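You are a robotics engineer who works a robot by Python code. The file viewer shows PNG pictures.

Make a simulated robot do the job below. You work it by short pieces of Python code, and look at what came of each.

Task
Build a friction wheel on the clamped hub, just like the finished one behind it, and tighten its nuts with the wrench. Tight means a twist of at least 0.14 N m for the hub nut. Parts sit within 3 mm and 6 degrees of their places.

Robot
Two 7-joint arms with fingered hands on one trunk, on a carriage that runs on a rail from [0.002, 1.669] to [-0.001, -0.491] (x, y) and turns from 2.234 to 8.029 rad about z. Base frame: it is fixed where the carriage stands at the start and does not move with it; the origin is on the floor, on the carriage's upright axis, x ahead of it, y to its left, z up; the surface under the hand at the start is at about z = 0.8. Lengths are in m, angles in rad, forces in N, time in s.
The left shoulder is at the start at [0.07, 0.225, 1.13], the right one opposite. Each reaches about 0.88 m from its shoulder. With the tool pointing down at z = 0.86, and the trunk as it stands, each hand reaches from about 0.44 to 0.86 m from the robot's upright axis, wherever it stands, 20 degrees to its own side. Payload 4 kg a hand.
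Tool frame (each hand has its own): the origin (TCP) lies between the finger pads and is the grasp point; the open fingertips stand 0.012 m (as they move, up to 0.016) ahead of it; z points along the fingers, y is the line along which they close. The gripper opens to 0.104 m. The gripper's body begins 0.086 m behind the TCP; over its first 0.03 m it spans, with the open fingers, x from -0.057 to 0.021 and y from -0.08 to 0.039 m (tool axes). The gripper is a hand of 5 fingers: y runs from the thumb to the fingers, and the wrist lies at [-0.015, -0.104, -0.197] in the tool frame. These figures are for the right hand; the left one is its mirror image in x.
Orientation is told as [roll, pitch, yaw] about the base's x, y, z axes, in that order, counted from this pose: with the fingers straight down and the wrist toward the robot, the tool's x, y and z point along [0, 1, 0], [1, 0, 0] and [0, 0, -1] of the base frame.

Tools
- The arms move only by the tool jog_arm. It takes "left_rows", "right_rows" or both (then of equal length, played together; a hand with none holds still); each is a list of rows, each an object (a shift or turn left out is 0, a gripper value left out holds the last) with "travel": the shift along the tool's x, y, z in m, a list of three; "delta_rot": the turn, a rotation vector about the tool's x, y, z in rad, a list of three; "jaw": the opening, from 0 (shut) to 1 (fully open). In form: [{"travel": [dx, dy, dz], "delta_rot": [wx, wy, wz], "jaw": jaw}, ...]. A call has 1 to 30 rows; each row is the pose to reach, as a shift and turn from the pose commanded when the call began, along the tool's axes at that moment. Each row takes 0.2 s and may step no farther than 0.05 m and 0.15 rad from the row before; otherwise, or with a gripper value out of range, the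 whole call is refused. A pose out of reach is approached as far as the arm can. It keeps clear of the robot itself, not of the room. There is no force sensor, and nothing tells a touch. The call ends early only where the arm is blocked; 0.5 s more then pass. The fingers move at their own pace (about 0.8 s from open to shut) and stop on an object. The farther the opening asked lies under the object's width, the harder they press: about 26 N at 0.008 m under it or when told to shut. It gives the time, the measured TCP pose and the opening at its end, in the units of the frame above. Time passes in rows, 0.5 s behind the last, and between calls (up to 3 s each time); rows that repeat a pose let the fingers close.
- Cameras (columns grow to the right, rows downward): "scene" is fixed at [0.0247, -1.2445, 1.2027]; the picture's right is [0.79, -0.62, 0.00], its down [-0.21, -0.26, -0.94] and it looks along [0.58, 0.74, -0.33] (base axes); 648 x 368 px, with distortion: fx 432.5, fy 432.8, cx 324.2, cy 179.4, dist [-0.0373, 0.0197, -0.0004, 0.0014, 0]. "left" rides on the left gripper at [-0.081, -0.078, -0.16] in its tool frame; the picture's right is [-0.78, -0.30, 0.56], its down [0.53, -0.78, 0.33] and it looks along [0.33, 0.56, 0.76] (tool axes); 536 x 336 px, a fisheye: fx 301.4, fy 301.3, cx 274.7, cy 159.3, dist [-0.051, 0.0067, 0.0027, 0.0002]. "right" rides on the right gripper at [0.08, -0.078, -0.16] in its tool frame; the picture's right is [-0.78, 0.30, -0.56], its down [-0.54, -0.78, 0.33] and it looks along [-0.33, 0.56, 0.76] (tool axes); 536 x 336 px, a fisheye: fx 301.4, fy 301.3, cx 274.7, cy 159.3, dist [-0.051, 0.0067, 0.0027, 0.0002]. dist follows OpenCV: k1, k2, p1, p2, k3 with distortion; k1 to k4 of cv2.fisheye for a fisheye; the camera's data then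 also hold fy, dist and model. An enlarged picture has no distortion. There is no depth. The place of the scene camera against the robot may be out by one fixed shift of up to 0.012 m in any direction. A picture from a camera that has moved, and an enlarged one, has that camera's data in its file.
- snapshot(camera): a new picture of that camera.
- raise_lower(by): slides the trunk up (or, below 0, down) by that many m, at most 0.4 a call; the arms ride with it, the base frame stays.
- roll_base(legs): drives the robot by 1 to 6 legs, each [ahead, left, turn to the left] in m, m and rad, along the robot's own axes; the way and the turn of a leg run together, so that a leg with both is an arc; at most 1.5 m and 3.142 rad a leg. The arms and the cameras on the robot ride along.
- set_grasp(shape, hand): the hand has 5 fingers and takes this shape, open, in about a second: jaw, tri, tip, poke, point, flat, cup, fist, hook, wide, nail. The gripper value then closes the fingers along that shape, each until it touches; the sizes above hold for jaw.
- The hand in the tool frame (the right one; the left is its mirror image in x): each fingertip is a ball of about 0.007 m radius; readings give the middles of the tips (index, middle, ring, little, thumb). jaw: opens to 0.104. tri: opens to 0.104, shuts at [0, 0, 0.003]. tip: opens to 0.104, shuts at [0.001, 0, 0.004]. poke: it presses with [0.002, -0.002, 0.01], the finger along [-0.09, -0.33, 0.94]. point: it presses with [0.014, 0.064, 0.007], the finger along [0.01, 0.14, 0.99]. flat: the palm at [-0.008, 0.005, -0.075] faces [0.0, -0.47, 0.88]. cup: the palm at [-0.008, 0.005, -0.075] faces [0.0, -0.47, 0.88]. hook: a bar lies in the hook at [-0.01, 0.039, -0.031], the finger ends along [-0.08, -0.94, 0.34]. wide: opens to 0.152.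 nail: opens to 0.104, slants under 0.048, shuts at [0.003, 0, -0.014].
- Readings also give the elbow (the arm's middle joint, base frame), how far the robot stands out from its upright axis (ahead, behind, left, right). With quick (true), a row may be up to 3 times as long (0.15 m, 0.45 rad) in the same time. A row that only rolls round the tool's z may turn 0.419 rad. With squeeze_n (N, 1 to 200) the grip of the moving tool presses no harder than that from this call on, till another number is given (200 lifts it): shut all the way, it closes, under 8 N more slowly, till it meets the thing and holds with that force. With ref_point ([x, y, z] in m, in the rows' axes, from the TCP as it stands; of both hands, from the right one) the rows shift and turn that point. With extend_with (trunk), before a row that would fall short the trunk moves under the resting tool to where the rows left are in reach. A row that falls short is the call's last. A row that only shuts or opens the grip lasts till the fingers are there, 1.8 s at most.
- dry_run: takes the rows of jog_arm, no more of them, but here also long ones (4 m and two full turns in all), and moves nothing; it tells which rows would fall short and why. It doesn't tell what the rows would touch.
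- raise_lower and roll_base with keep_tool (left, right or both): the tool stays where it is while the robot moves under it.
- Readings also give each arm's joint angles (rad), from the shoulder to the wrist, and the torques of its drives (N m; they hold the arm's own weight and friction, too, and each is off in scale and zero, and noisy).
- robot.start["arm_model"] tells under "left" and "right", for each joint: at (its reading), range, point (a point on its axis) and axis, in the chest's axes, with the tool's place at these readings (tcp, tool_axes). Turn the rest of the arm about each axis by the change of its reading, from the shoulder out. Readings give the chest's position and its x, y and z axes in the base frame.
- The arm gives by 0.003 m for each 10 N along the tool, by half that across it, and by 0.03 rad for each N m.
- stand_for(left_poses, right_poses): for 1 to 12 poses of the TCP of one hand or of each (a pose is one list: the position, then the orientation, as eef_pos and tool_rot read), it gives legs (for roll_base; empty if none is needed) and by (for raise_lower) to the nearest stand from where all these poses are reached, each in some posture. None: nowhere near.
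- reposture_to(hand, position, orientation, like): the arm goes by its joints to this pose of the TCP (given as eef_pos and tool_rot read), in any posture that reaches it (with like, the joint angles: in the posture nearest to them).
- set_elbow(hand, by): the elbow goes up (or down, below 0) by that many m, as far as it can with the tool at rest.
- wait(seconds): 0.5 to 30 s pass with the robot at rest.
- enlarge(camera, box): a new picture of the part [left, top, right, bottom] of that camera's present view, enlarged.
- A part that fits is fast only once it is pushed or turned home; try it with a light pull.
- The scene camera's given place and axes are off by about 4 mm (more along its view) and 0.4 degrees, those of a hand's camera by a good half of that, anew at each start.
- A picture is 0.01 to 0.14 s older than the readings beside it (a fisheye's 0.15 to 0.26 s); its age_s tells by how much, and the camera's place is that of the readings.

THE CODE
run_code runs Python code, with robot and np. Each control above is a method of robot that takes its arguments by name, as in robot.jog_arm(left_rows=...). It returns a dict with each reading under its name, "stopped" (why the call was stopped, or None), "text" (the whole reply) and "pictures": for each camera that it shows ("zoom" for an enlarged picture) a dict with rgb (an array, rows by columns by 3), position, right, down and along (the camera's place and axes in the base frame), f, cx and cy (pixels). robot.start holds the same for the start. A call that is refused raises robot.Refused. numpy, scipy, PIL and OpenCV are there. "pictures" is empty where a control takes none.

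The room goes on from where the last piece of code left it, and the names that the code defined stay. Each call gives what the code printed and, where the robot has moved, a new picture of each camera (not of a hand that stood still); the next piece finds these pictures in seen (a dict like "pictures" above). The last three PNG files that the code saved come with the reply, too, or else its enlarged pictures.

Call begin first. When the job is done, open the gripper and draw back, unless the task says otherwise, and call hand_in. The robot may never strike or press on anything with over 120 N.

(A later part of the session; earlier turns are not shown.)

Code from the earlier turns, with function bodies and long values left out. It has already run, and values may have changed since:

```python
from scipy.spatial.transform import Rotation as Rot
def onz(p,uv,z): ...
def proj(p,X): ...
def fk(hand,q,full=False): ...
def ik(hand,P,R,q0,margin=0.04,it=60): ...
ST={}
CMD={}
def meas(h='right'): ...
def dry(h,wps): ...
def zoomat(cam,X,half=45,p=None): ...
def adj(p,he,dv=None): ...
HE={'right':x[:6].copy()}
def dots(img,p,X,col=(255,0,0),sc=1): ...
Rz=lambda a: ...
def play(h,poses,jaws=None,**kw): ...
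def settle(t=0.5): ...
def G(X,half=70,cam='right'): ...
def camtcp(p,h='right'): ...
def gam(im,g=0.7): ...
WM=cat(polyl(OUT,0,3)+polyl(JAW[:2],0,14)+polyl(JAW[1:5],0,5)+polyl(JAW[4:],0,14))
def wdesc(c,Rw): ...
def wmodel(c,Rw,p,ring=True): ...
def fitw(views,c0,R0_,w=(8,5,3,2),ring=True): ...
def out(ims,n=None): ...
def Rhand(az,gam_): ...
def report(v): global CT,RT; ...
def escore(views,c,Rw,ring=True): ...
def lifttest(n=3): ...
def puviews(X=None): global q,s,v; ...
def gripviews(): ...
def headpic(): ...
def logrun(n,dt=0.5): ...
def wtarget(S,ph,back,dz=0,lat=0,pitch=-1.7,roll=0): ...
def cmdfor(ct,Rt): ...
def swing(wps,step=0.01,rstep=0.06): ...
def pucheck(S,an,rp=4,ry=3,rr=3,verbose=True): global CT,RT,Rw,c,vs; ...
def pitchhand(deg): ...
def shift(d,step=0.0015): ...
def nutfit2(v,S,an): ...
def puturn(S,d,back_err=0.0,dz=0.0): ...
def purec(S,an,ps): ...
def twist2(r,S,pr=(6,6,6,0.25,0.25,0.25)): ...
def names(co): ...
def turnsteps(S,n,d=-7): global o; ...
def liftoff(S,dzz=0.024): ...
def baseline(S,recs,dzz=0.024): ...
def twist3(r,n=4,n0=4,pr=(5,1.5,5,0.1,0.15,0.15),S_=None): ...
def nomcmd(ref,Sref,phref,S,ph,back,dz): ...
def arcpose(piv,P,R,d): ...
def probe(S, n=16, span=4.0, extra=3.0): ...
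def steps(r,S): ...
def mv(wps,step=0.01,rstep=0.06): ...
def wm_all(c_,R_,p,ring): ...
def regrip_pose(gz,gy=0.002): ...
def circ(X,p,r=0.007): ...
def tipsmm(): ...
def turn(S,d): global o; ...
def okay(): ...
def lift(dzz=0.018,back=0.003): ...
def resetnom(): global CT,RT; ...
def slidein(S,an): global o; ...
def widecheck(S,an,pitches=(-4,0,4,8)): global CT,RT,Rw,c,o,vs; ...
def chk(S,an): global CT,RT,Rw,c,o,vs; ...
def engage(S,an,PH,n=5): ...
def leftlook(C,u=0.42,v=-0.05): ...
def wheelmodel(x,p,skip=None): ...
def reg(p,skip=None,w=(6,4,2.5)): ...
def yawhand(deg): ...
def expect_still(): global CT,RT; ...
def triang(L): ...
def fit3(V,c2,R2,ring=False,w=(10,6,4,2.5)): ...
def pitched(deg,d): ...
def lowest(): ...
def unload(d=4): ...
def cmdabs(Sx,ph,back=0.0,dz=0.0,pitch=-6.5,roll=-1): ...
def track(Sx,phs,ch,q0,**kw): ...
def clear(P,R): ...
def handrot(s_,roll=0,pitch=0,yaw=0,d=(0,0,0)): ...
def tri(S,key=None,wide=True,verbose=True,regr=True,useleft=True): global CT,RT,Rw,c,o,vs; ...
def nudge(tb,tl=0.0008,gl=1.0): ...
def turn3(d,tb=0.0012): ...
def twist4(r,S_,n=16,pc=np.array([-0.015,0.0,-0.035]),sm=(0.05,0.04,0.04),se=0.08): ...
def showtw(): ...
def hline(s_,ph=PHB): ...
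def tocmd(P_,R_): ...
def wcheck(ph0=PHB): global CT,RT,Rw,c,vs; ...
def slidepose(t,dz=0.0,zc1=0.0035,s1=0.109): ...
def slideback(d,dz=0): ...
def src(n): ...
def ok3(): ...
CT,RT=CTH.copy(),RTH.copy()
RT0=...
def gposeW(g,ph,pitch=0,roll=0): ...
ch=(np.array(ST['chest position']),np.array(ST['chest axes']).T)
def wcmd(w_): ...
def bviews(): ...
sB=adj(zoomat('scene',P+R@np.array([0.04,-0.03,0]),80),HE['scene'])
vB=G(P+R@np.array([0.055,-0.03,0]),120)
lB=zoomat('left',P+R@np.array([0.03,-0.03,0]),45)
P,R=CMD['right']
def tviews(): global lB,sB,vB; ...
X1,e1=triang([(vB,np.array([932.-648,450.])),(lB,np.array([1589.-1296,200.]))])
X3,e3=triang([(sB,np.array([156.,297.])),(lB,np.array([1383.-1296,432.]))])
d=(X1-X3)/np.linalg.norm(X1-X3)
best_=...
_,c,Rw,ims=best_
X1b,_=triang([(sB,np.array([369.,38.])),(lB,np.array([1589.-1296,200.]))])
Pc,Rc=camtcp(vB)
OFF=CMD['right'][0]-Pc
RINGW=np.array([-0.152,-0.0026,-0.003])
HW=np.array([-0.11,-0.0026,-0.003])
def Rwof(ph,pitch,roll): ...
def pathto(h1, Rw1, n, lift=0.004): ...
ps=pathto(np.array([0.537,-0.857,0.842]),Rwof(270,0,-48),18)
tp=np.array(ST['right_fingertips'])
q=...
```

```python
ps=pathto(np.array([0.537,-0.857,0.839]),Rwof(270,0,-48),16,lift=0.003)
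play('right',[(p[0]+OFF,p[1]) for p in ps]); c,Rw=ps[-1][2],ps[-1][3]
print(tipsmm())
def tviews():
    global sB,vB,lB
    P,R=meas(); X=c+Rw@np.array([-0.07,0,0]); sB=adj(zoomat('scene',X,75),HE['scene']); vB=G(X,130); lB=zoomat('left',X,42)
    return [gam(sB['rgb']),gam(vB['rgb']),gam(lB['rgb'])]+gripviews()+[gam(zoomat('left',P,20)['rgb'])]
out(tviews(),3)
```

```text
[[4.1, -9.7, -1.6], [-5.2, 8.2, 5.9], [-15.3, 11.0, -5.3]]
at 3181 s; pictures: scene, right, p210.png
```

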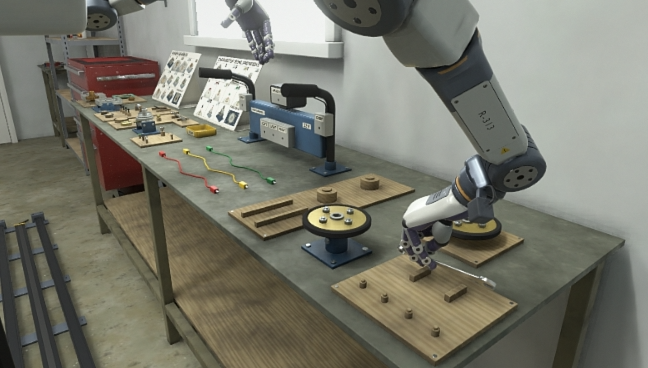

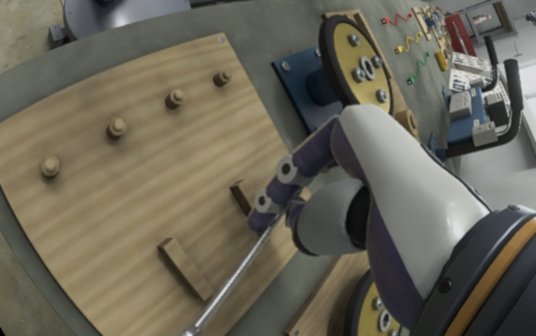

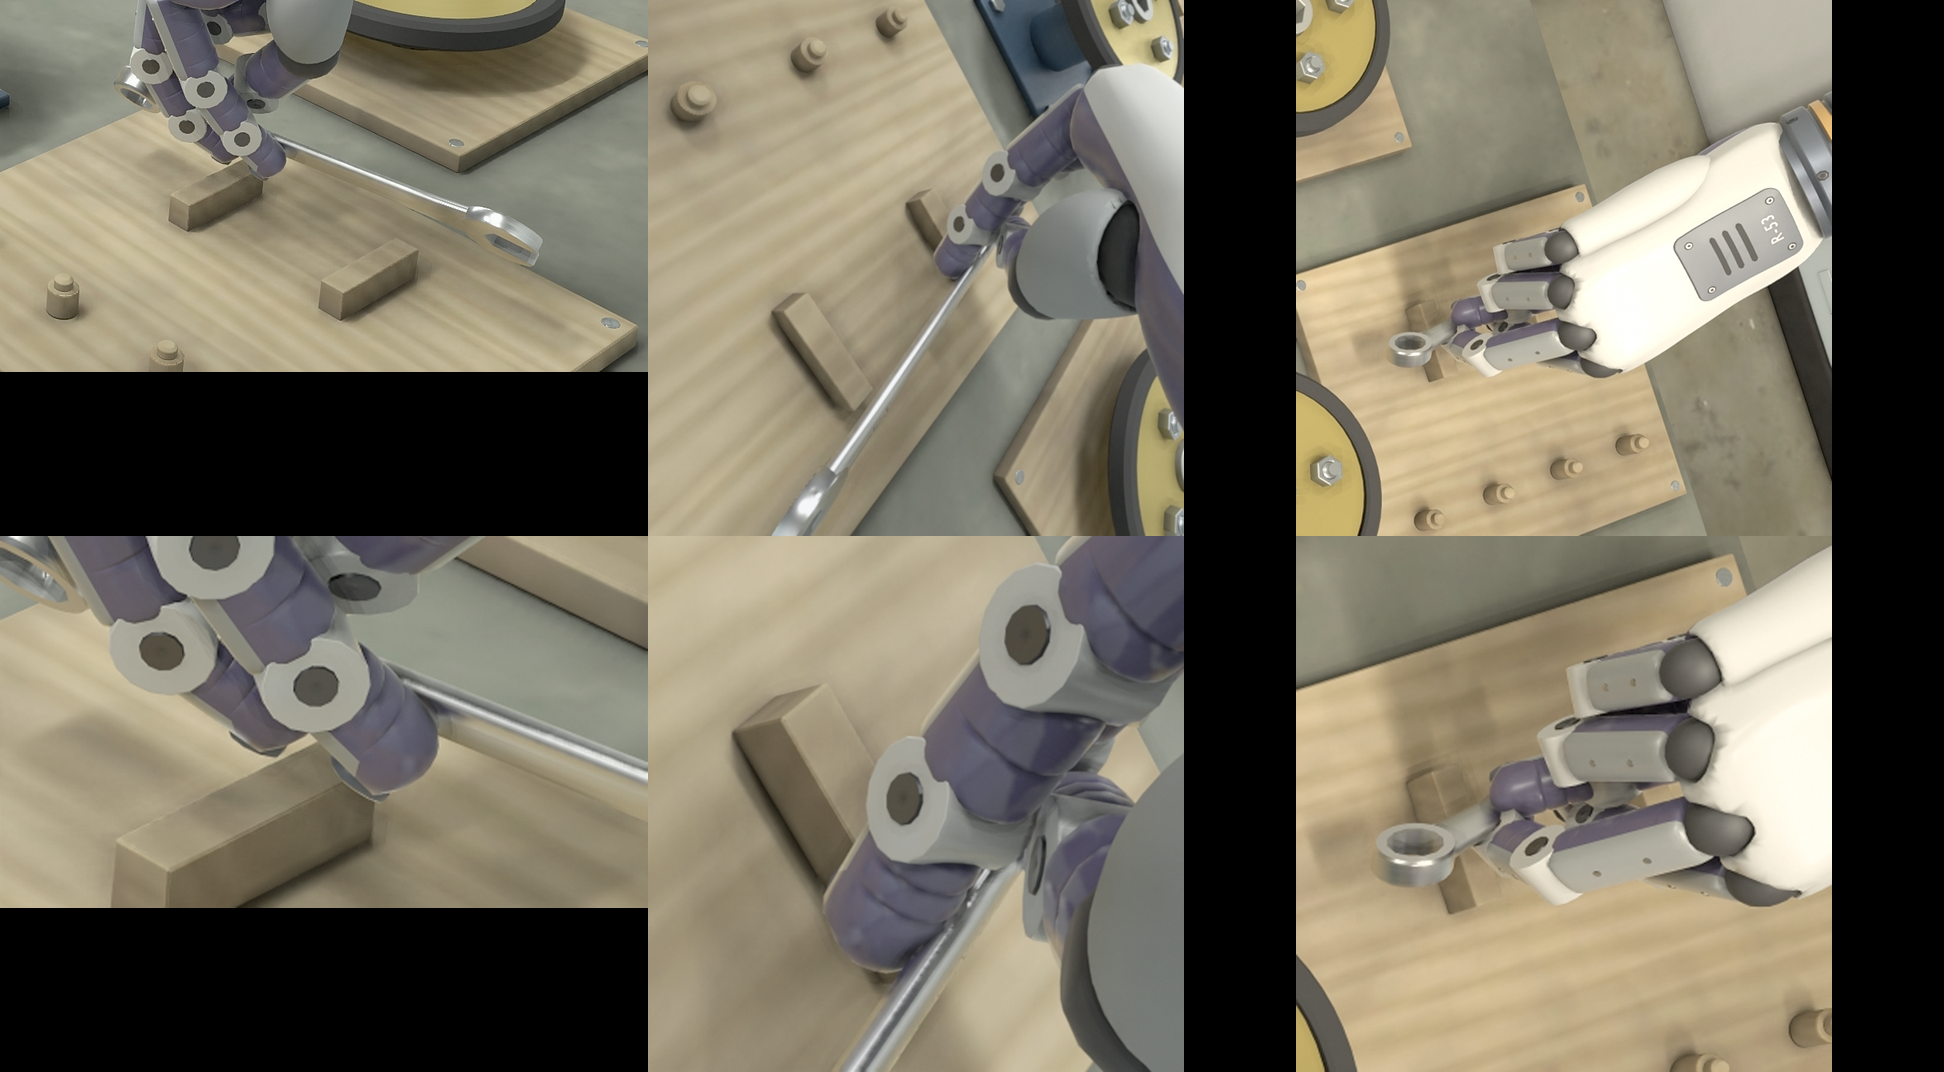

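```python
X1,e1=triang([(sB,np.array([512.,240.])),(vB,np.array([152.,512.]))]); print(X1,e1,c)
X3,e3=triang([(sB,np.array([137.,92.])),(lB,np.array([113.,350.]))]); print(X3,e3,np.linalg.norm(X1-X3))
d=(X1-X3)/np.linalg.norm(X1-X3); best_=None
for rl in (-65,-55,-45,-35):
    R0_=Rwof(np.degrees(np.arctan2(d[1],d[0]))-1,np.degrees(np.arcsin(d[2])),rl)
    c1,R1,ims,dd=fitw([vB,sB],X1+R0_[:,2]*0.002,R0_,w=(10,8,5,3,2),ring=True); sc_=escore([vB,sB],c1,R1,True); print(wdesc(c1,R1),round(dd,4),np.round(sc_,2))
    if best_ is None or sum(sc_)>best_[0]: best_=(sum(sc_),c1,R1,ims)
_,c1,R1,ims=best_
Pc,Rc=camtcp(vB); print('tips',(Pc+np.array(ST['right_fingertips'])[[0,1,4]]@Rc.T).round(4),CMD['right'][0]-Pc)
out(ims+[dots(gam(lB['rgb']),lB,wmodel(c1,R1,lB,True)[0])],3)
```

```text
[ 0.5479 -0.9661  0.8443] [np.float64(3.0), np.float64(4.6)] [ 0.541  -0.967   0.8391]
[ 0.5317 -0.815   0.8413] [np.float64(6.2), np.float64(4.9)] 0.15201862976553424
c [ 0.5515 -0.9618  0.8414] yaw -82.9 pitch(head up) 1.2 roll(+Y up) -58.0 0.0035 [5.01 3.59]
c [ 0.5521 -0.96    0.8399] yaw -82.7 pitch(head up) 1.0 roll(+Y up) -58.1 0.0049 [5.06 3.04]
c [ 0.5467 -0.9673  0.8482] yaw -86.9 pitch(head up) 3.6 roll(+Y up) -48.0 0.0014 [4.25 3.19]
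c [ 0.5486 -0.9667  0.8456] yaw -86.3 pitch(head up) 1.0 roll(+Y up) -40.5 0.0019 [4.06 3.37]
tips [[ 0.532  -0.8785  0.8408]
 [ 0.5342 -0.8579  0.8348]
 [ 0.5401 -0.8519  0.8476]] [ 0.0046  0.0051 -0.0048]
at 3181 s; pictures: p211.png
```

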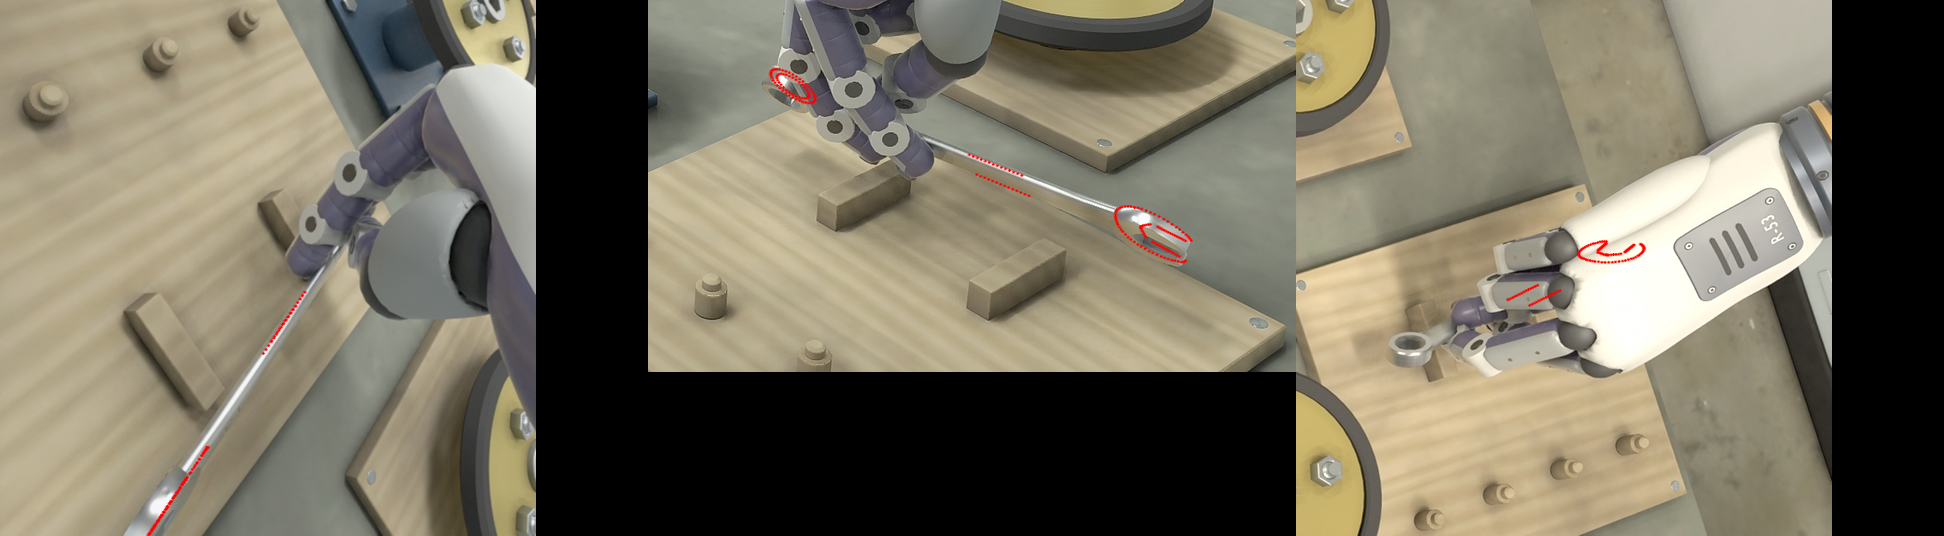

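```python
c=np.array([0.5495,-0.9645,0.843]); Rw=Rwof(276,1.0,-55); report(vB); print(RT.round(3),CT)
print('board corners',onz(sB,(637,335),0.8085),onz(sB,(0,170),0.8085),'block near',onz(sB,(187,205),0.8178),onz(sB,(169,198),0.8178),'far',onz(sB,(342,292),0.8178),onz(sB,(320,283),0.8178),onz(sB,(418,251),0.8178),onz(sB,(397,240),0.8178))
OFF=CMD['right'][0]-Pc
CAM=np.array([0.08,-0.078,-0.16]); WR=np.array([-0.015,-0.104,-0.197])
for rl in (-10,-18):
    ps=pathto(np.array([0.530,-0.871,0.840]),Rwof(270,-10,rl),14,lift=0.002)
    q=np.array(ST['right_joint angles']); tp=np.array(ST['right_fingertips'])
    for P_,R_,ck,Rk in ps[1::3]:
        q,ok=ik('right',ch[1].T@(P_-ch[0]),ch[1].T@R_,q,it=100)
        print(ok,q.round(2),'head',ck.round(3),'tipz',(P_+tp@R_.T)[:,2].min().round(4),'tau %.0f'%np.degrees(-np.arcsin(R_[2,2])),'cam',(P_+R_@CAM).round(3),'wr',(P_+R_@WR).round(3),{k:float(v) for k,v in clear(P_,R_).items()})
    print(dry('right',[(p[0]+OFF,p[1]) for p in ps])[:300])
```

```text
c [ 0.5495 -0.9645  0.843 ] yaw -84.0 pitch(head up) 1.0 roll(+Y up) -55.0 handle [ 0.5385 -0.8973  0.8422] 
 tips in wrench [[-87.4, -1.7, -4.3], [-107.7, 5.4, -4.0], [-112.9, -1.4, 8.7]] 0.0
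[[ 0.312 -0.378 -0.872]
 [-0.948 -0.179 -0.261]
 [-0.057  0.908 -0.415]] [ 0.0233 -0.0953 -0.0058]
board corners [ 0.5839 -0.9977  0.8085] [ 0.4836 -0.786   0.8085] block near [ 0.5115 -0.8579  0.8178] [ 0.5098 -0.8505  0.8178] far [ 0.5119 -0.928   0.8178] [ 0.5102 -0.9199  0.8178] [ 0.5546 -0.929   0.8178] [ 0.5546 -0.9202  0.8178]
True [ 0.34  1.26 -1.11  1.01  2.52 -1.03 -2.61] head [ 0.547 -0.966  0.842] tipz 0.8352 tau 75 cam [ 0.452 -0.984  0.976] wr [ 0.536 -0.974  1.037] {'wheel': 84.0, 'ped': 286.0, 'model': 102.0, 'low': 0.831}
True [ 0.16  1.32 -1.02  1.1   2.76 -0.88 -2.87] head [ 0.543 -0.97   0.839] tipz 0.8361 tau 64 cam [ 0.425 -0.991  0.953] wr [ 0.498 -0.986  1.029] {'wheel': 88.0, 'ped': 295.0, 'model': 111.0, 'low': 0.829}
False [-0.21  1.31 -0.61  1.19  2.82 -0.77 -2.96] head [ 0.538 -0.974  0.834] tipz 0.8362 tau 52 cam [ 0.399 -0.995  0.921] wr [ 0.455 -0.999  1.009] {'wheel': 92.0, 'ped': 305.0, 'model': 123.0, 'low': 0.826}
False [-0.43  1.26 -0.32  1.26  2.82 -0.7  -2.96] head [ 0.535 -0.978  0.828] tipz 0.8346 tau 41 cam [ 0.381 -0.997  0.885] wr [ 0.419 -1.007  0.983] {'wheel': 95.0, 'ped': 314.0, 'model': 135.0, 'low': 0.822}
False [-0.14  0.32  1.02  1.14  1.32 -1.53 -2.96] head [ 0.533 -0.98   0.823] tipz 0.8322 tau 33 cam [ 0.373 -0.996  0.86 ] wr [ 0.398 -1.011  0.961] {'wheel': 97.0, 'ped': 320.0, 'model': 142.0, 'low': 0.82}
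every row is in reach
right fingertips at the last pose, as now bent (base frame): [[0.527, -0.893, 0.833], [0.534, -0.872, 0.837], [0.489, -0.892, 0.893], [0.491, -0.891, 0.905], [0.529, -0.869, 0.85]]
True [ 0.35  1.26 -1.11  1.    2.5  -1.05 -2.6 ] head [ 0.547 -0.966  0.842] tipz 0.8352 tau 75 cam [ 0.454 -0.985  0.977] wr [ 0.539 -0.974  1.037] {'wheel': 85.0, 'ped': 286.0, 'model': 101.0, 'low': 0.831}
True [ 0.2   1.3  -1.04  1.07  2.71 -0.92 -2.81] head [ 0.543 -0.97   0.839] tipz 0.836 tau 67 cam [ 0.43  -0.991  0.958] wr [ 0.507 -0.987  1.03 ] {'wheel': 89.0, 'ped': 294.0, 'model': 109.0, 'low': 0.83}
False [-0.1   1.3  -0.73  1.13  2.82 -0.84 -2.96] head [ 0.539 -0.974  0.834] tipz 0.836 tau 57 cam [ 0.407 -0.997  0.931] wr [ 0.47  -0.999  1.015] {'wheel': 93.0, 'ped': 304.0, 'model': 119.0, 'low': 0.827}
False [-0.33  1.27 -0.45  1.19  2.82 -0.78 -2.96] head [ 0.535 -0.978  0.828] tipz 0.8349 tau 47 cam [ 0.389 -0.999  0.902] wr [ 0.439 -1.009  0.994] {'wheel': 96.0, 'ped': 312.0, 'model': 129.0, 'low': 0.823}
False [-0.43  1.23 -0.3   1.21  2.82 -0.76 -2.96] head [ 0.533 -0.98   0.823] tipz 0.8325 tau 41 cam [ 0.38  -1.     0.881] wr [ 0.419 -1.014  0.977] {'wheel': 99.0, 'ped': 318.0, 'model': 135.0, 'low': 0.82}
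every row is in reach
right fingertips at the last pose, as now bent (base frame): [[0.526, -0.893, 0.833], [0.534, -0.872, 0.836], [0.497, -0.893, 0.898], [0.501, -0.892, 0.91], [0.531, -0.869, 0.85]]
at 3181 s; pictures: scene
```

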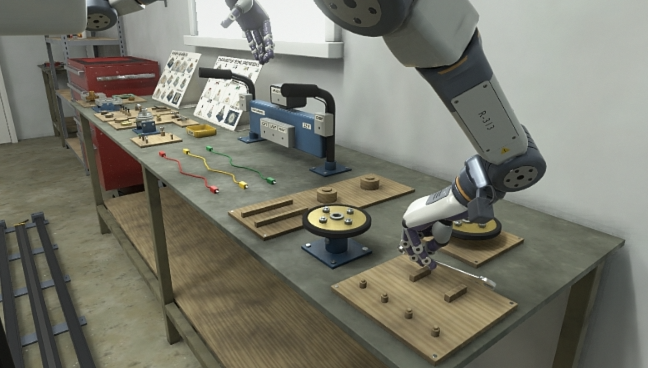

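```python
def trk(ps,ch_):
    q=np.array(ST['right_joint angles']); prev=None
    for P_,R_,ck,Rk in ps:
        q,ok=ik('right',ch_[1].T@(P_-ch_[0]),ch_[1].T@R_,q,it=200,margin=0.02)
    p,r,pts,ax=fk('right',q,True); return ok,q.round(2),(ch_[0]+ch_[1]@pts[3]).round(2),round(np.degrees(-np.arcsin(R_[2,2])))
for az in (270,262,255):
    for pit in (-10,-5):
        for rl in (-12,-20,-28):
            print(az,pit,rl,trk(pathto(np.array([0.534,-0.871,0.838]),Rwof(az,pit,rl),24,lift=0.002),ch))
```

```text
270 -10 -12 (False, array([-0.46,  1.22, -0.25,  1.24,  2.84, -0.7 , -2.98]), array([ 0.23, -0.98,  1.25]), 35)
270 -10 -20 (True, array([-0.39,  0.79,  0.28,  1.03,  2.13, -1.11, -2.98]), array([ 0.17, -0.92,  1.15]), 43)
270 -10 -28 (False, array([-0.21,  1.23, -0.55,  1.07,  2.84, -0.89, -2.98]), array([ 0.25, -0.97,  1.25]), 50)
270 -5 -12 (False, array([-0.45,  1.29, -0.33,  1.32,  2.84, -0.58, -2.98]), array([ 0.24, -0.98,  1.27]), 36)
270 -5 -20 (False, array([-0.34,  1.29, -0.46,  1.25,  2.84, -0.67, -2.98]), array([ 0.25, -0.98,  1.27]), 44)
270 -5 -28 (False, array([-0.2 ,  1.29, -0.61,  1.16,  2.84, -0.77, -2.98]), array([ 0.26, -0.97,  1.26]), 52)
262 -10 -12 (True, array([-0.41,  0.55,  0.55,  1.16,  1.93, -1.05, -2.98]), array([ 0.12, -0.88,  1.1 ]), 35)
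262 -10 -20 (True, array([-0.51,  0.85,  0.18,  1.15,  2.37, -0.87, -2.98]), array([ 0.16, -0.94,  1.17]), 43)
262 -10 -28 (False, array([-0.4 ,  1.18, -0.33,  1.15,  2.84, -0.78, -2.98]), array([ 0.23, -0.97,  1.24]), 50)
262 -5 -12 (True, array([-0.51,  0.65,  0.41,  1.24,  2.04, -0.86, -2.98]), array([ 0.12, -0.91,  1.13]), 36)
262 -5 -20 (False, array([-0.52,  1.24, -0.26,  1.31,  2.84, -0.55, -2.98]), array([ 0.23, -0.98,  1.26]), 44)
262 -5 -28 (False, array([-0.43,  1.24, -0.36,  1.23,  2.84, -0.66, -2.98]), array([ 0.23, -0.98,  1.26]), 52)
255 -10 -12 (True, array([-0.52,  0.61,  0.41,  1.25,  2.15, -0.79, -2.98]), array([ 0.11, -0.9 ,  1.12]), 35)
255 -10 -20 (True, array([-0.58,  0.87,  0.15,  1.24,  2.49, -0.69, -2.98]), array([ 0.15, -0.95,  1.18]), 43)
255 -10 -28 (True, array([-0.54,  1.08, -0.11,  1.21,  2.77, -0.69, -2.98]), array([ 0.19, -0.97,  1.22]), 50)
255 -5 -12 (True, array([-0.6 ,  0.71,  0.31,  1.33,  2.22, -0.63, -2.98]), array([ 0.11, -0.93,  1.15]), 36)
255 -5 -20 (True, array([-0.63,  0.96,  0.08,  1.32,  2.54, -0.55, -2.98]), array([ 0.16, -0.96,  1.2 ]), 44)
255 -5 -28 (True, array([-0.56,  1.16, -0.18,  1.29,  2.81, -0.56, -2.98]), array([ 0.21, -0.98,  1.24]), 52)
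at 3181 s; pictures: none, as the robot has not moved
```

```python
ps=pathto(np.array([0.531,-0.868,0.839]),Rwof(273,-9,-22),16,lift=0.002)
tx=dry('right',[(p[0]+OFF,p[1]) for p in ps]); print(tx[:200])
if tx.startswith('every'):
    play('right',[(p[0]+OFF,p[1]) for p in ps]); c,Rw=ps[-1][2],ps[-1][3]
print(tipsmm(),ST['right_joint angles'],ST['right_elbow'])
P,R=meas(); print(P-ps[-1][0],np.degrees(Rot.from_matrix(R@ps[-1][1].T).as_rotvec()).round(1))
out(tviews(),3)
```

```text
every row is in reach
right fingertips at the last pose, as now bent (base frame): [[0.528, -0.89, 0.833], [0.535, -0.869, 0.835], [0.504, -0.891, 0.899], [0.508, -0.889, 0.911], [0.532, -0.866, 0.849
[[4.1, -9.7, -1.6], [-5.2, 8.2, 5.9], [-15.3, 11.0, -5.3]] [-0.408, 0.927, 0.087, 1.045, 2.318, -1.056, -3.016] [0.1914, -0.9452, 1.175]
[ 0.0001 -0.001   0.0021] [-0.2  0.3 -0.1]
at 3184 s; pictures: scene, right, p212.png
```

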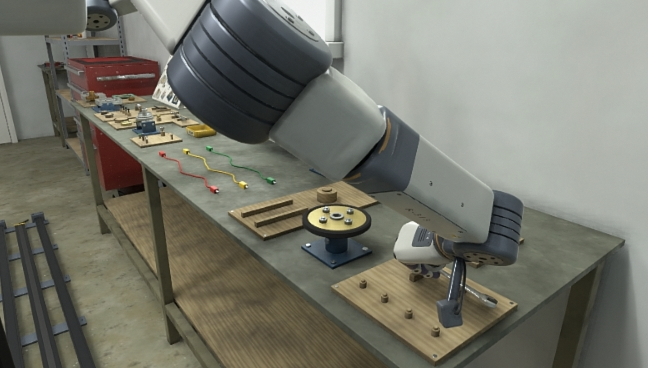

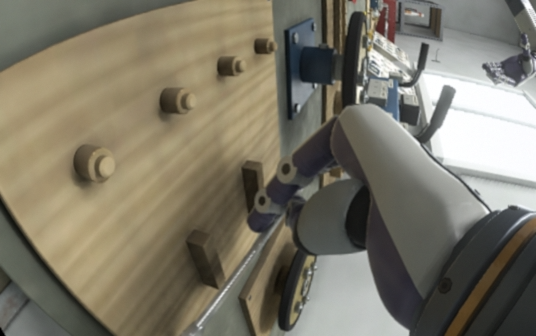

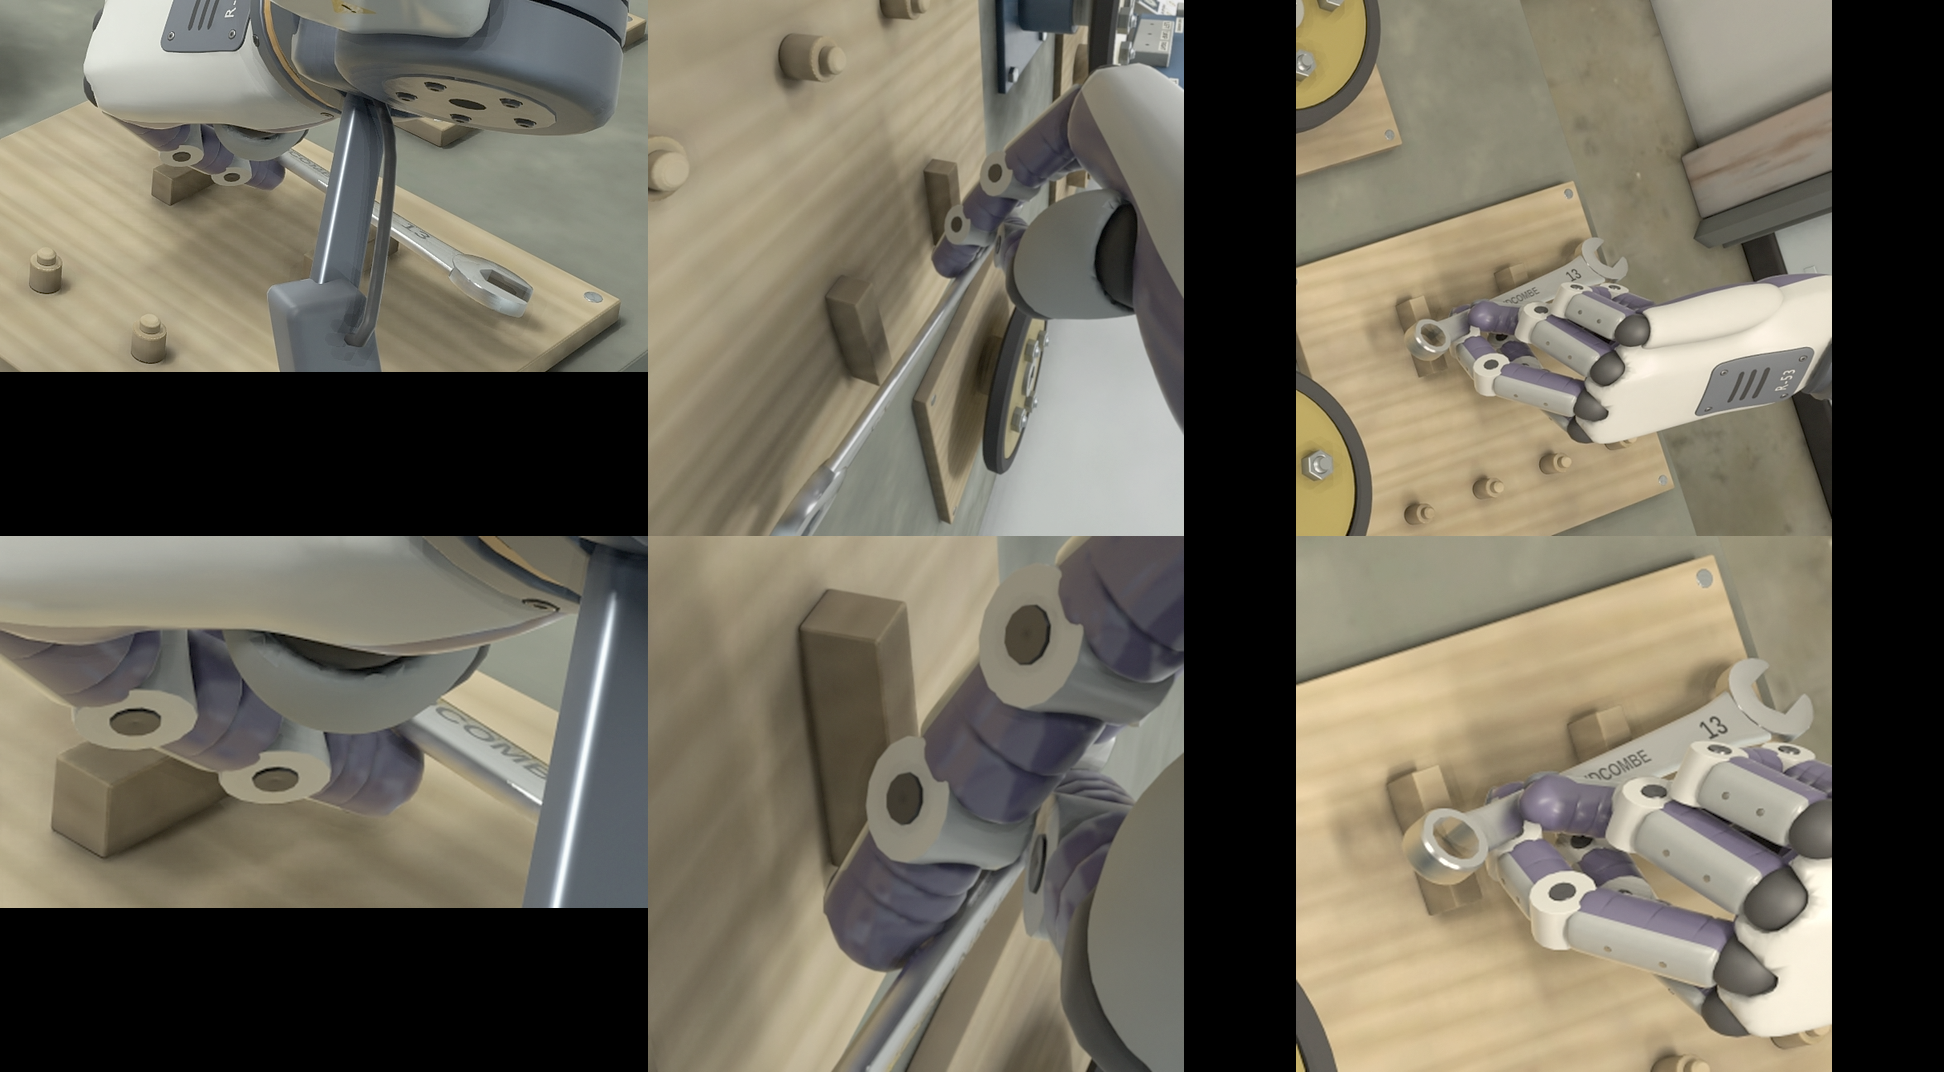

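```python
def fit2(V,c0,Rw0,opts=((0,0,0),(3,0,0),(-3,0,0),(0,2,0),(0,-2,0),(0,0,8),(0,0,-8))):
    best_=None; h=c0+Rw0@HW
    for dy,dp,dr in opts:
        R0_=Rz(np.radians(dy))@Rw0@Rot.from_rotvec(np.radians([dr,-dp,0])).as_matrix()
        c1,R1,ims,dd=fitw(V,h-R0_@HW,R0_,w=(10,8,5,3,2),ring=True); sc_=escore(V,c1,R1,True)
        if best_ is None or sum(sc_)-100*abs(dd)>best_[0]: best_=(sum(sc_)-100*abs(dd),c1,R1,ims,sc_,dd)
    print(wdesc(best_[1],best_[2]),np.round(best_[4],2),round(best_[5],4)); return best_[1],best_[2],best_[3]
print(wdesc(c,Rw))
c1,R1,ims=fit2([lB,sB],c,Rw)
print('low',(c1+(WM[0]-[0,0,0.0052])@R1.T)[:,2].min(),'handle',c1+R1@HW)
out(ims+[dots(gam(vB['rgb']),vB,wmodel(c1,R1,vB,True)[0])],3)
```

```text
c [ 0.5402 -0.9766  0.8236] yaw -87.0 pitch(head up) -9.0 roll(+Y up) -21.7
c [ 0.5455 -0.9785  0.8283] yaw -86.5 pitch(head up) -8.7 roll(+Y up) -16.9 [5.02 2.44] -0.0048
low 0.8191175248705012 handle [ 0.5355 -0.8699  0.8428]
at 3184 s; pictures: p213.png
```

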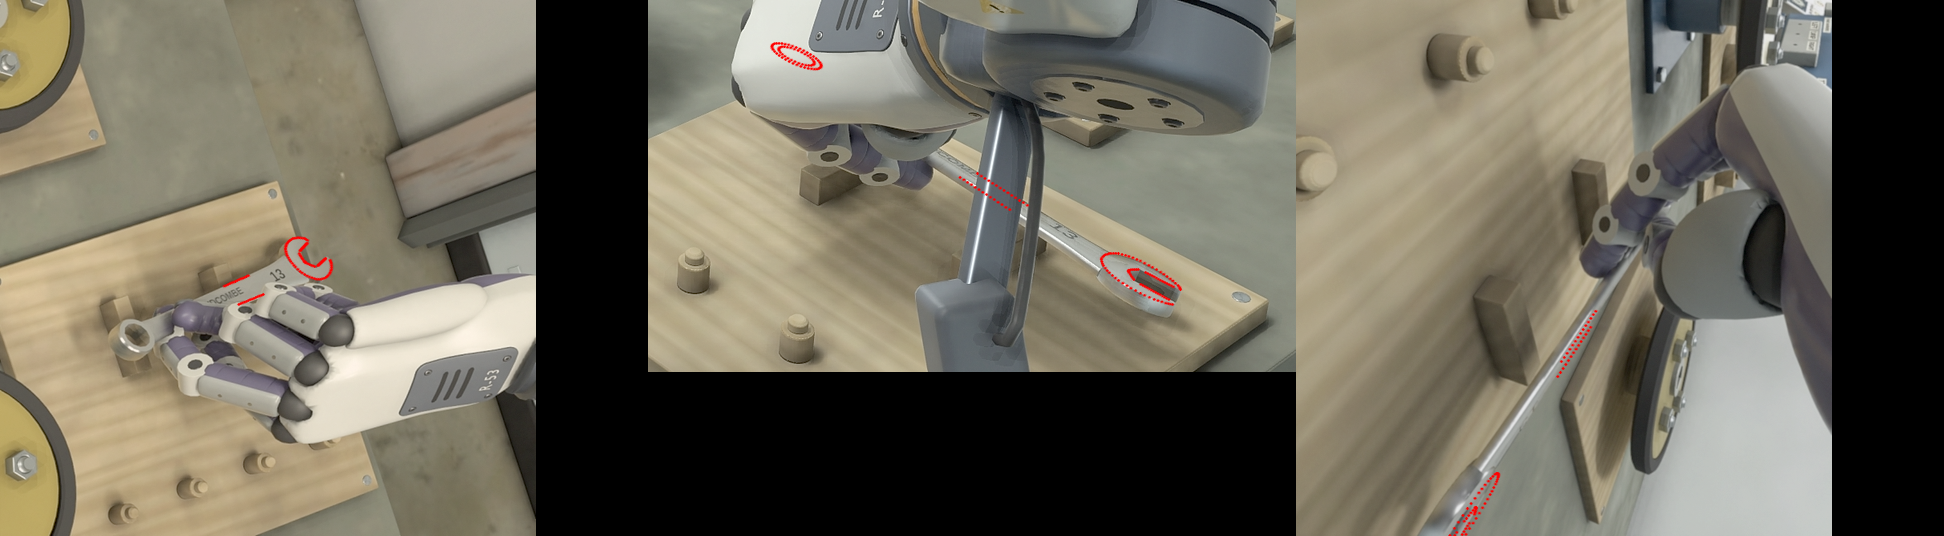

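```python
P,R=CMD['right']; Rn=Rwof(272,-8,-33)@RT0.T; rv=Rot.from_matrix(Rn@R.T).as_rotvec(); print(np.degrees(np.linalg.norm(rv)),(R.T@rv/np.linalg.norm(rv)).round(2),'TCP',P-OFF)
ax=rv/np.linalg.norm(rv); PV=P+R@np.array([0,0,0.003])
def rotback(a): R_=Rot.from_rotvec(ax*np.radians(a)).as_matrix()@R; return PV-R_@np.array([0,0,0.003]),R_
print(dry('right',[rotback(a) for a in (8,16,24,40,55,70)])[:120])
play('right',[rotback(a) for a in (2,9,17,25)],jaws=[0.06]*4)
print(tipsmm(),ST['right_opening'],ST['right_joint angles'])
out(tviews(),3)
```

```text
75.03716652599809 [ 0.06  0.02 -1.  ] TCP [ 0.5297 -0.8794  0.8337]
every row is in reach
right fingertips at the last pose, as now bent (base frame): [[0.535, -0.885, 0.842], [0.527, -0.8
[[9.7, 10.8, 4.2], [-8.8, 9.8, 4.6], [2.0, -14.1, 3.0]] 0.0086 [-0.422, 0.901, 0.194, 1.208, 1.84, -1.061, -3.007]
at 3186 s; pictures: scene, right, p214.png
```

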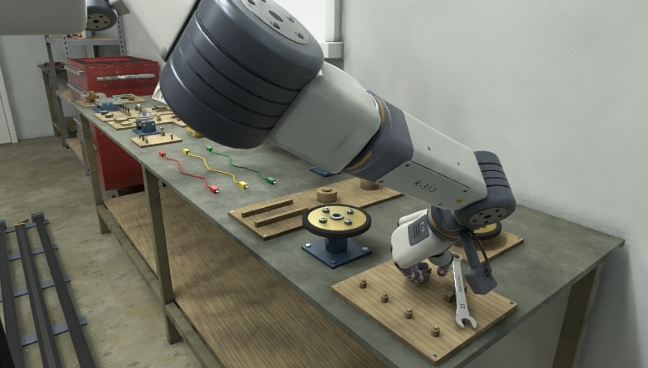

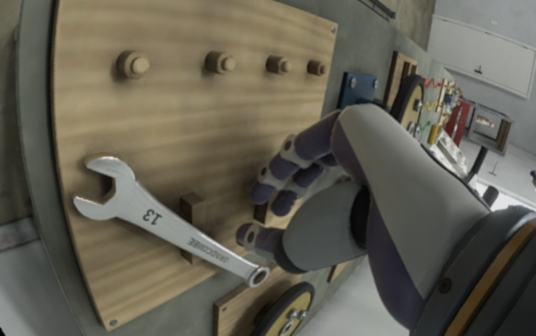

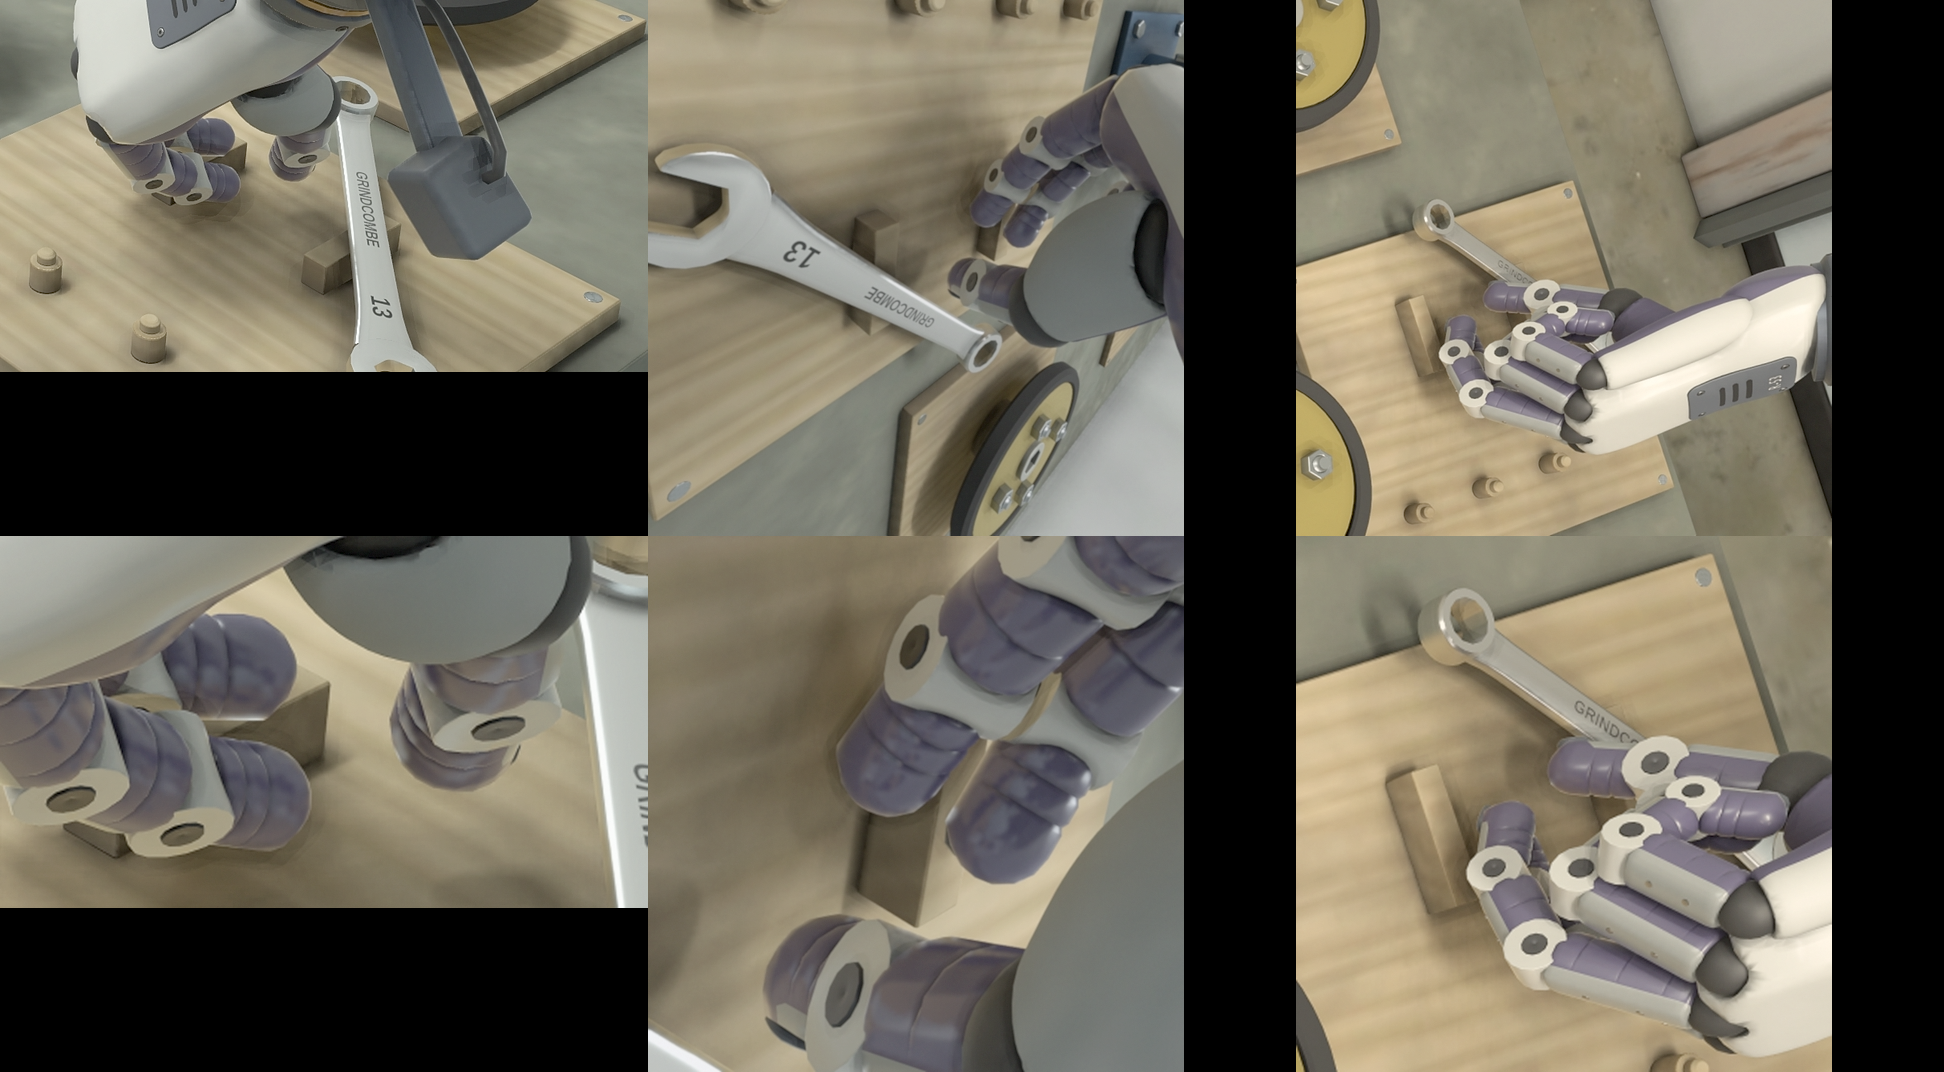

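```python
P,R=CMD['right']; mv([(P+[-0.004,0,0.012],R),(P+[-0.006,0,0.05],R)],step=0.006)
Rd=Rhand(250,-20); P1=np.array([0.525,-0.89,0.90])+OFF
print(dry('right',[(P1,Rd)])[:200])
mv([(P1,Rd)],step=0.01,rstep=0.08); settle(1.0)
print(ST['right_joint angles'],tipsmm())
X=np.array([0.535,-0.925,0.82]); sB=adj(zoomat('scene',X,75),HE['scene']); vB=G(X,120); lB=zoomat('left',X,42)
out([gam(sB['rgb']),gam(vB['rgb']),gam(lB['rgb'])],3)
```

```text
every row is in reach
right fingertips at the last pose, as now bent (base frame): [[0.514, -0.895, 0.893], [0.521, -0.878, 0.894], [0.523, -0.862, 0.955], [0.525, -0.851, 0.962], [0.536, -0.893, 0.90
[-0.059, 1.206, -0.271, 1.407, 1.428, -1.45, -2.527] [[9.7, 10.8, 4.2], [-8.8, 9.8, 4.6], [0.8, -10.8, 2.7]]
at 3192 s; pictures: scene, right, p215.png
```

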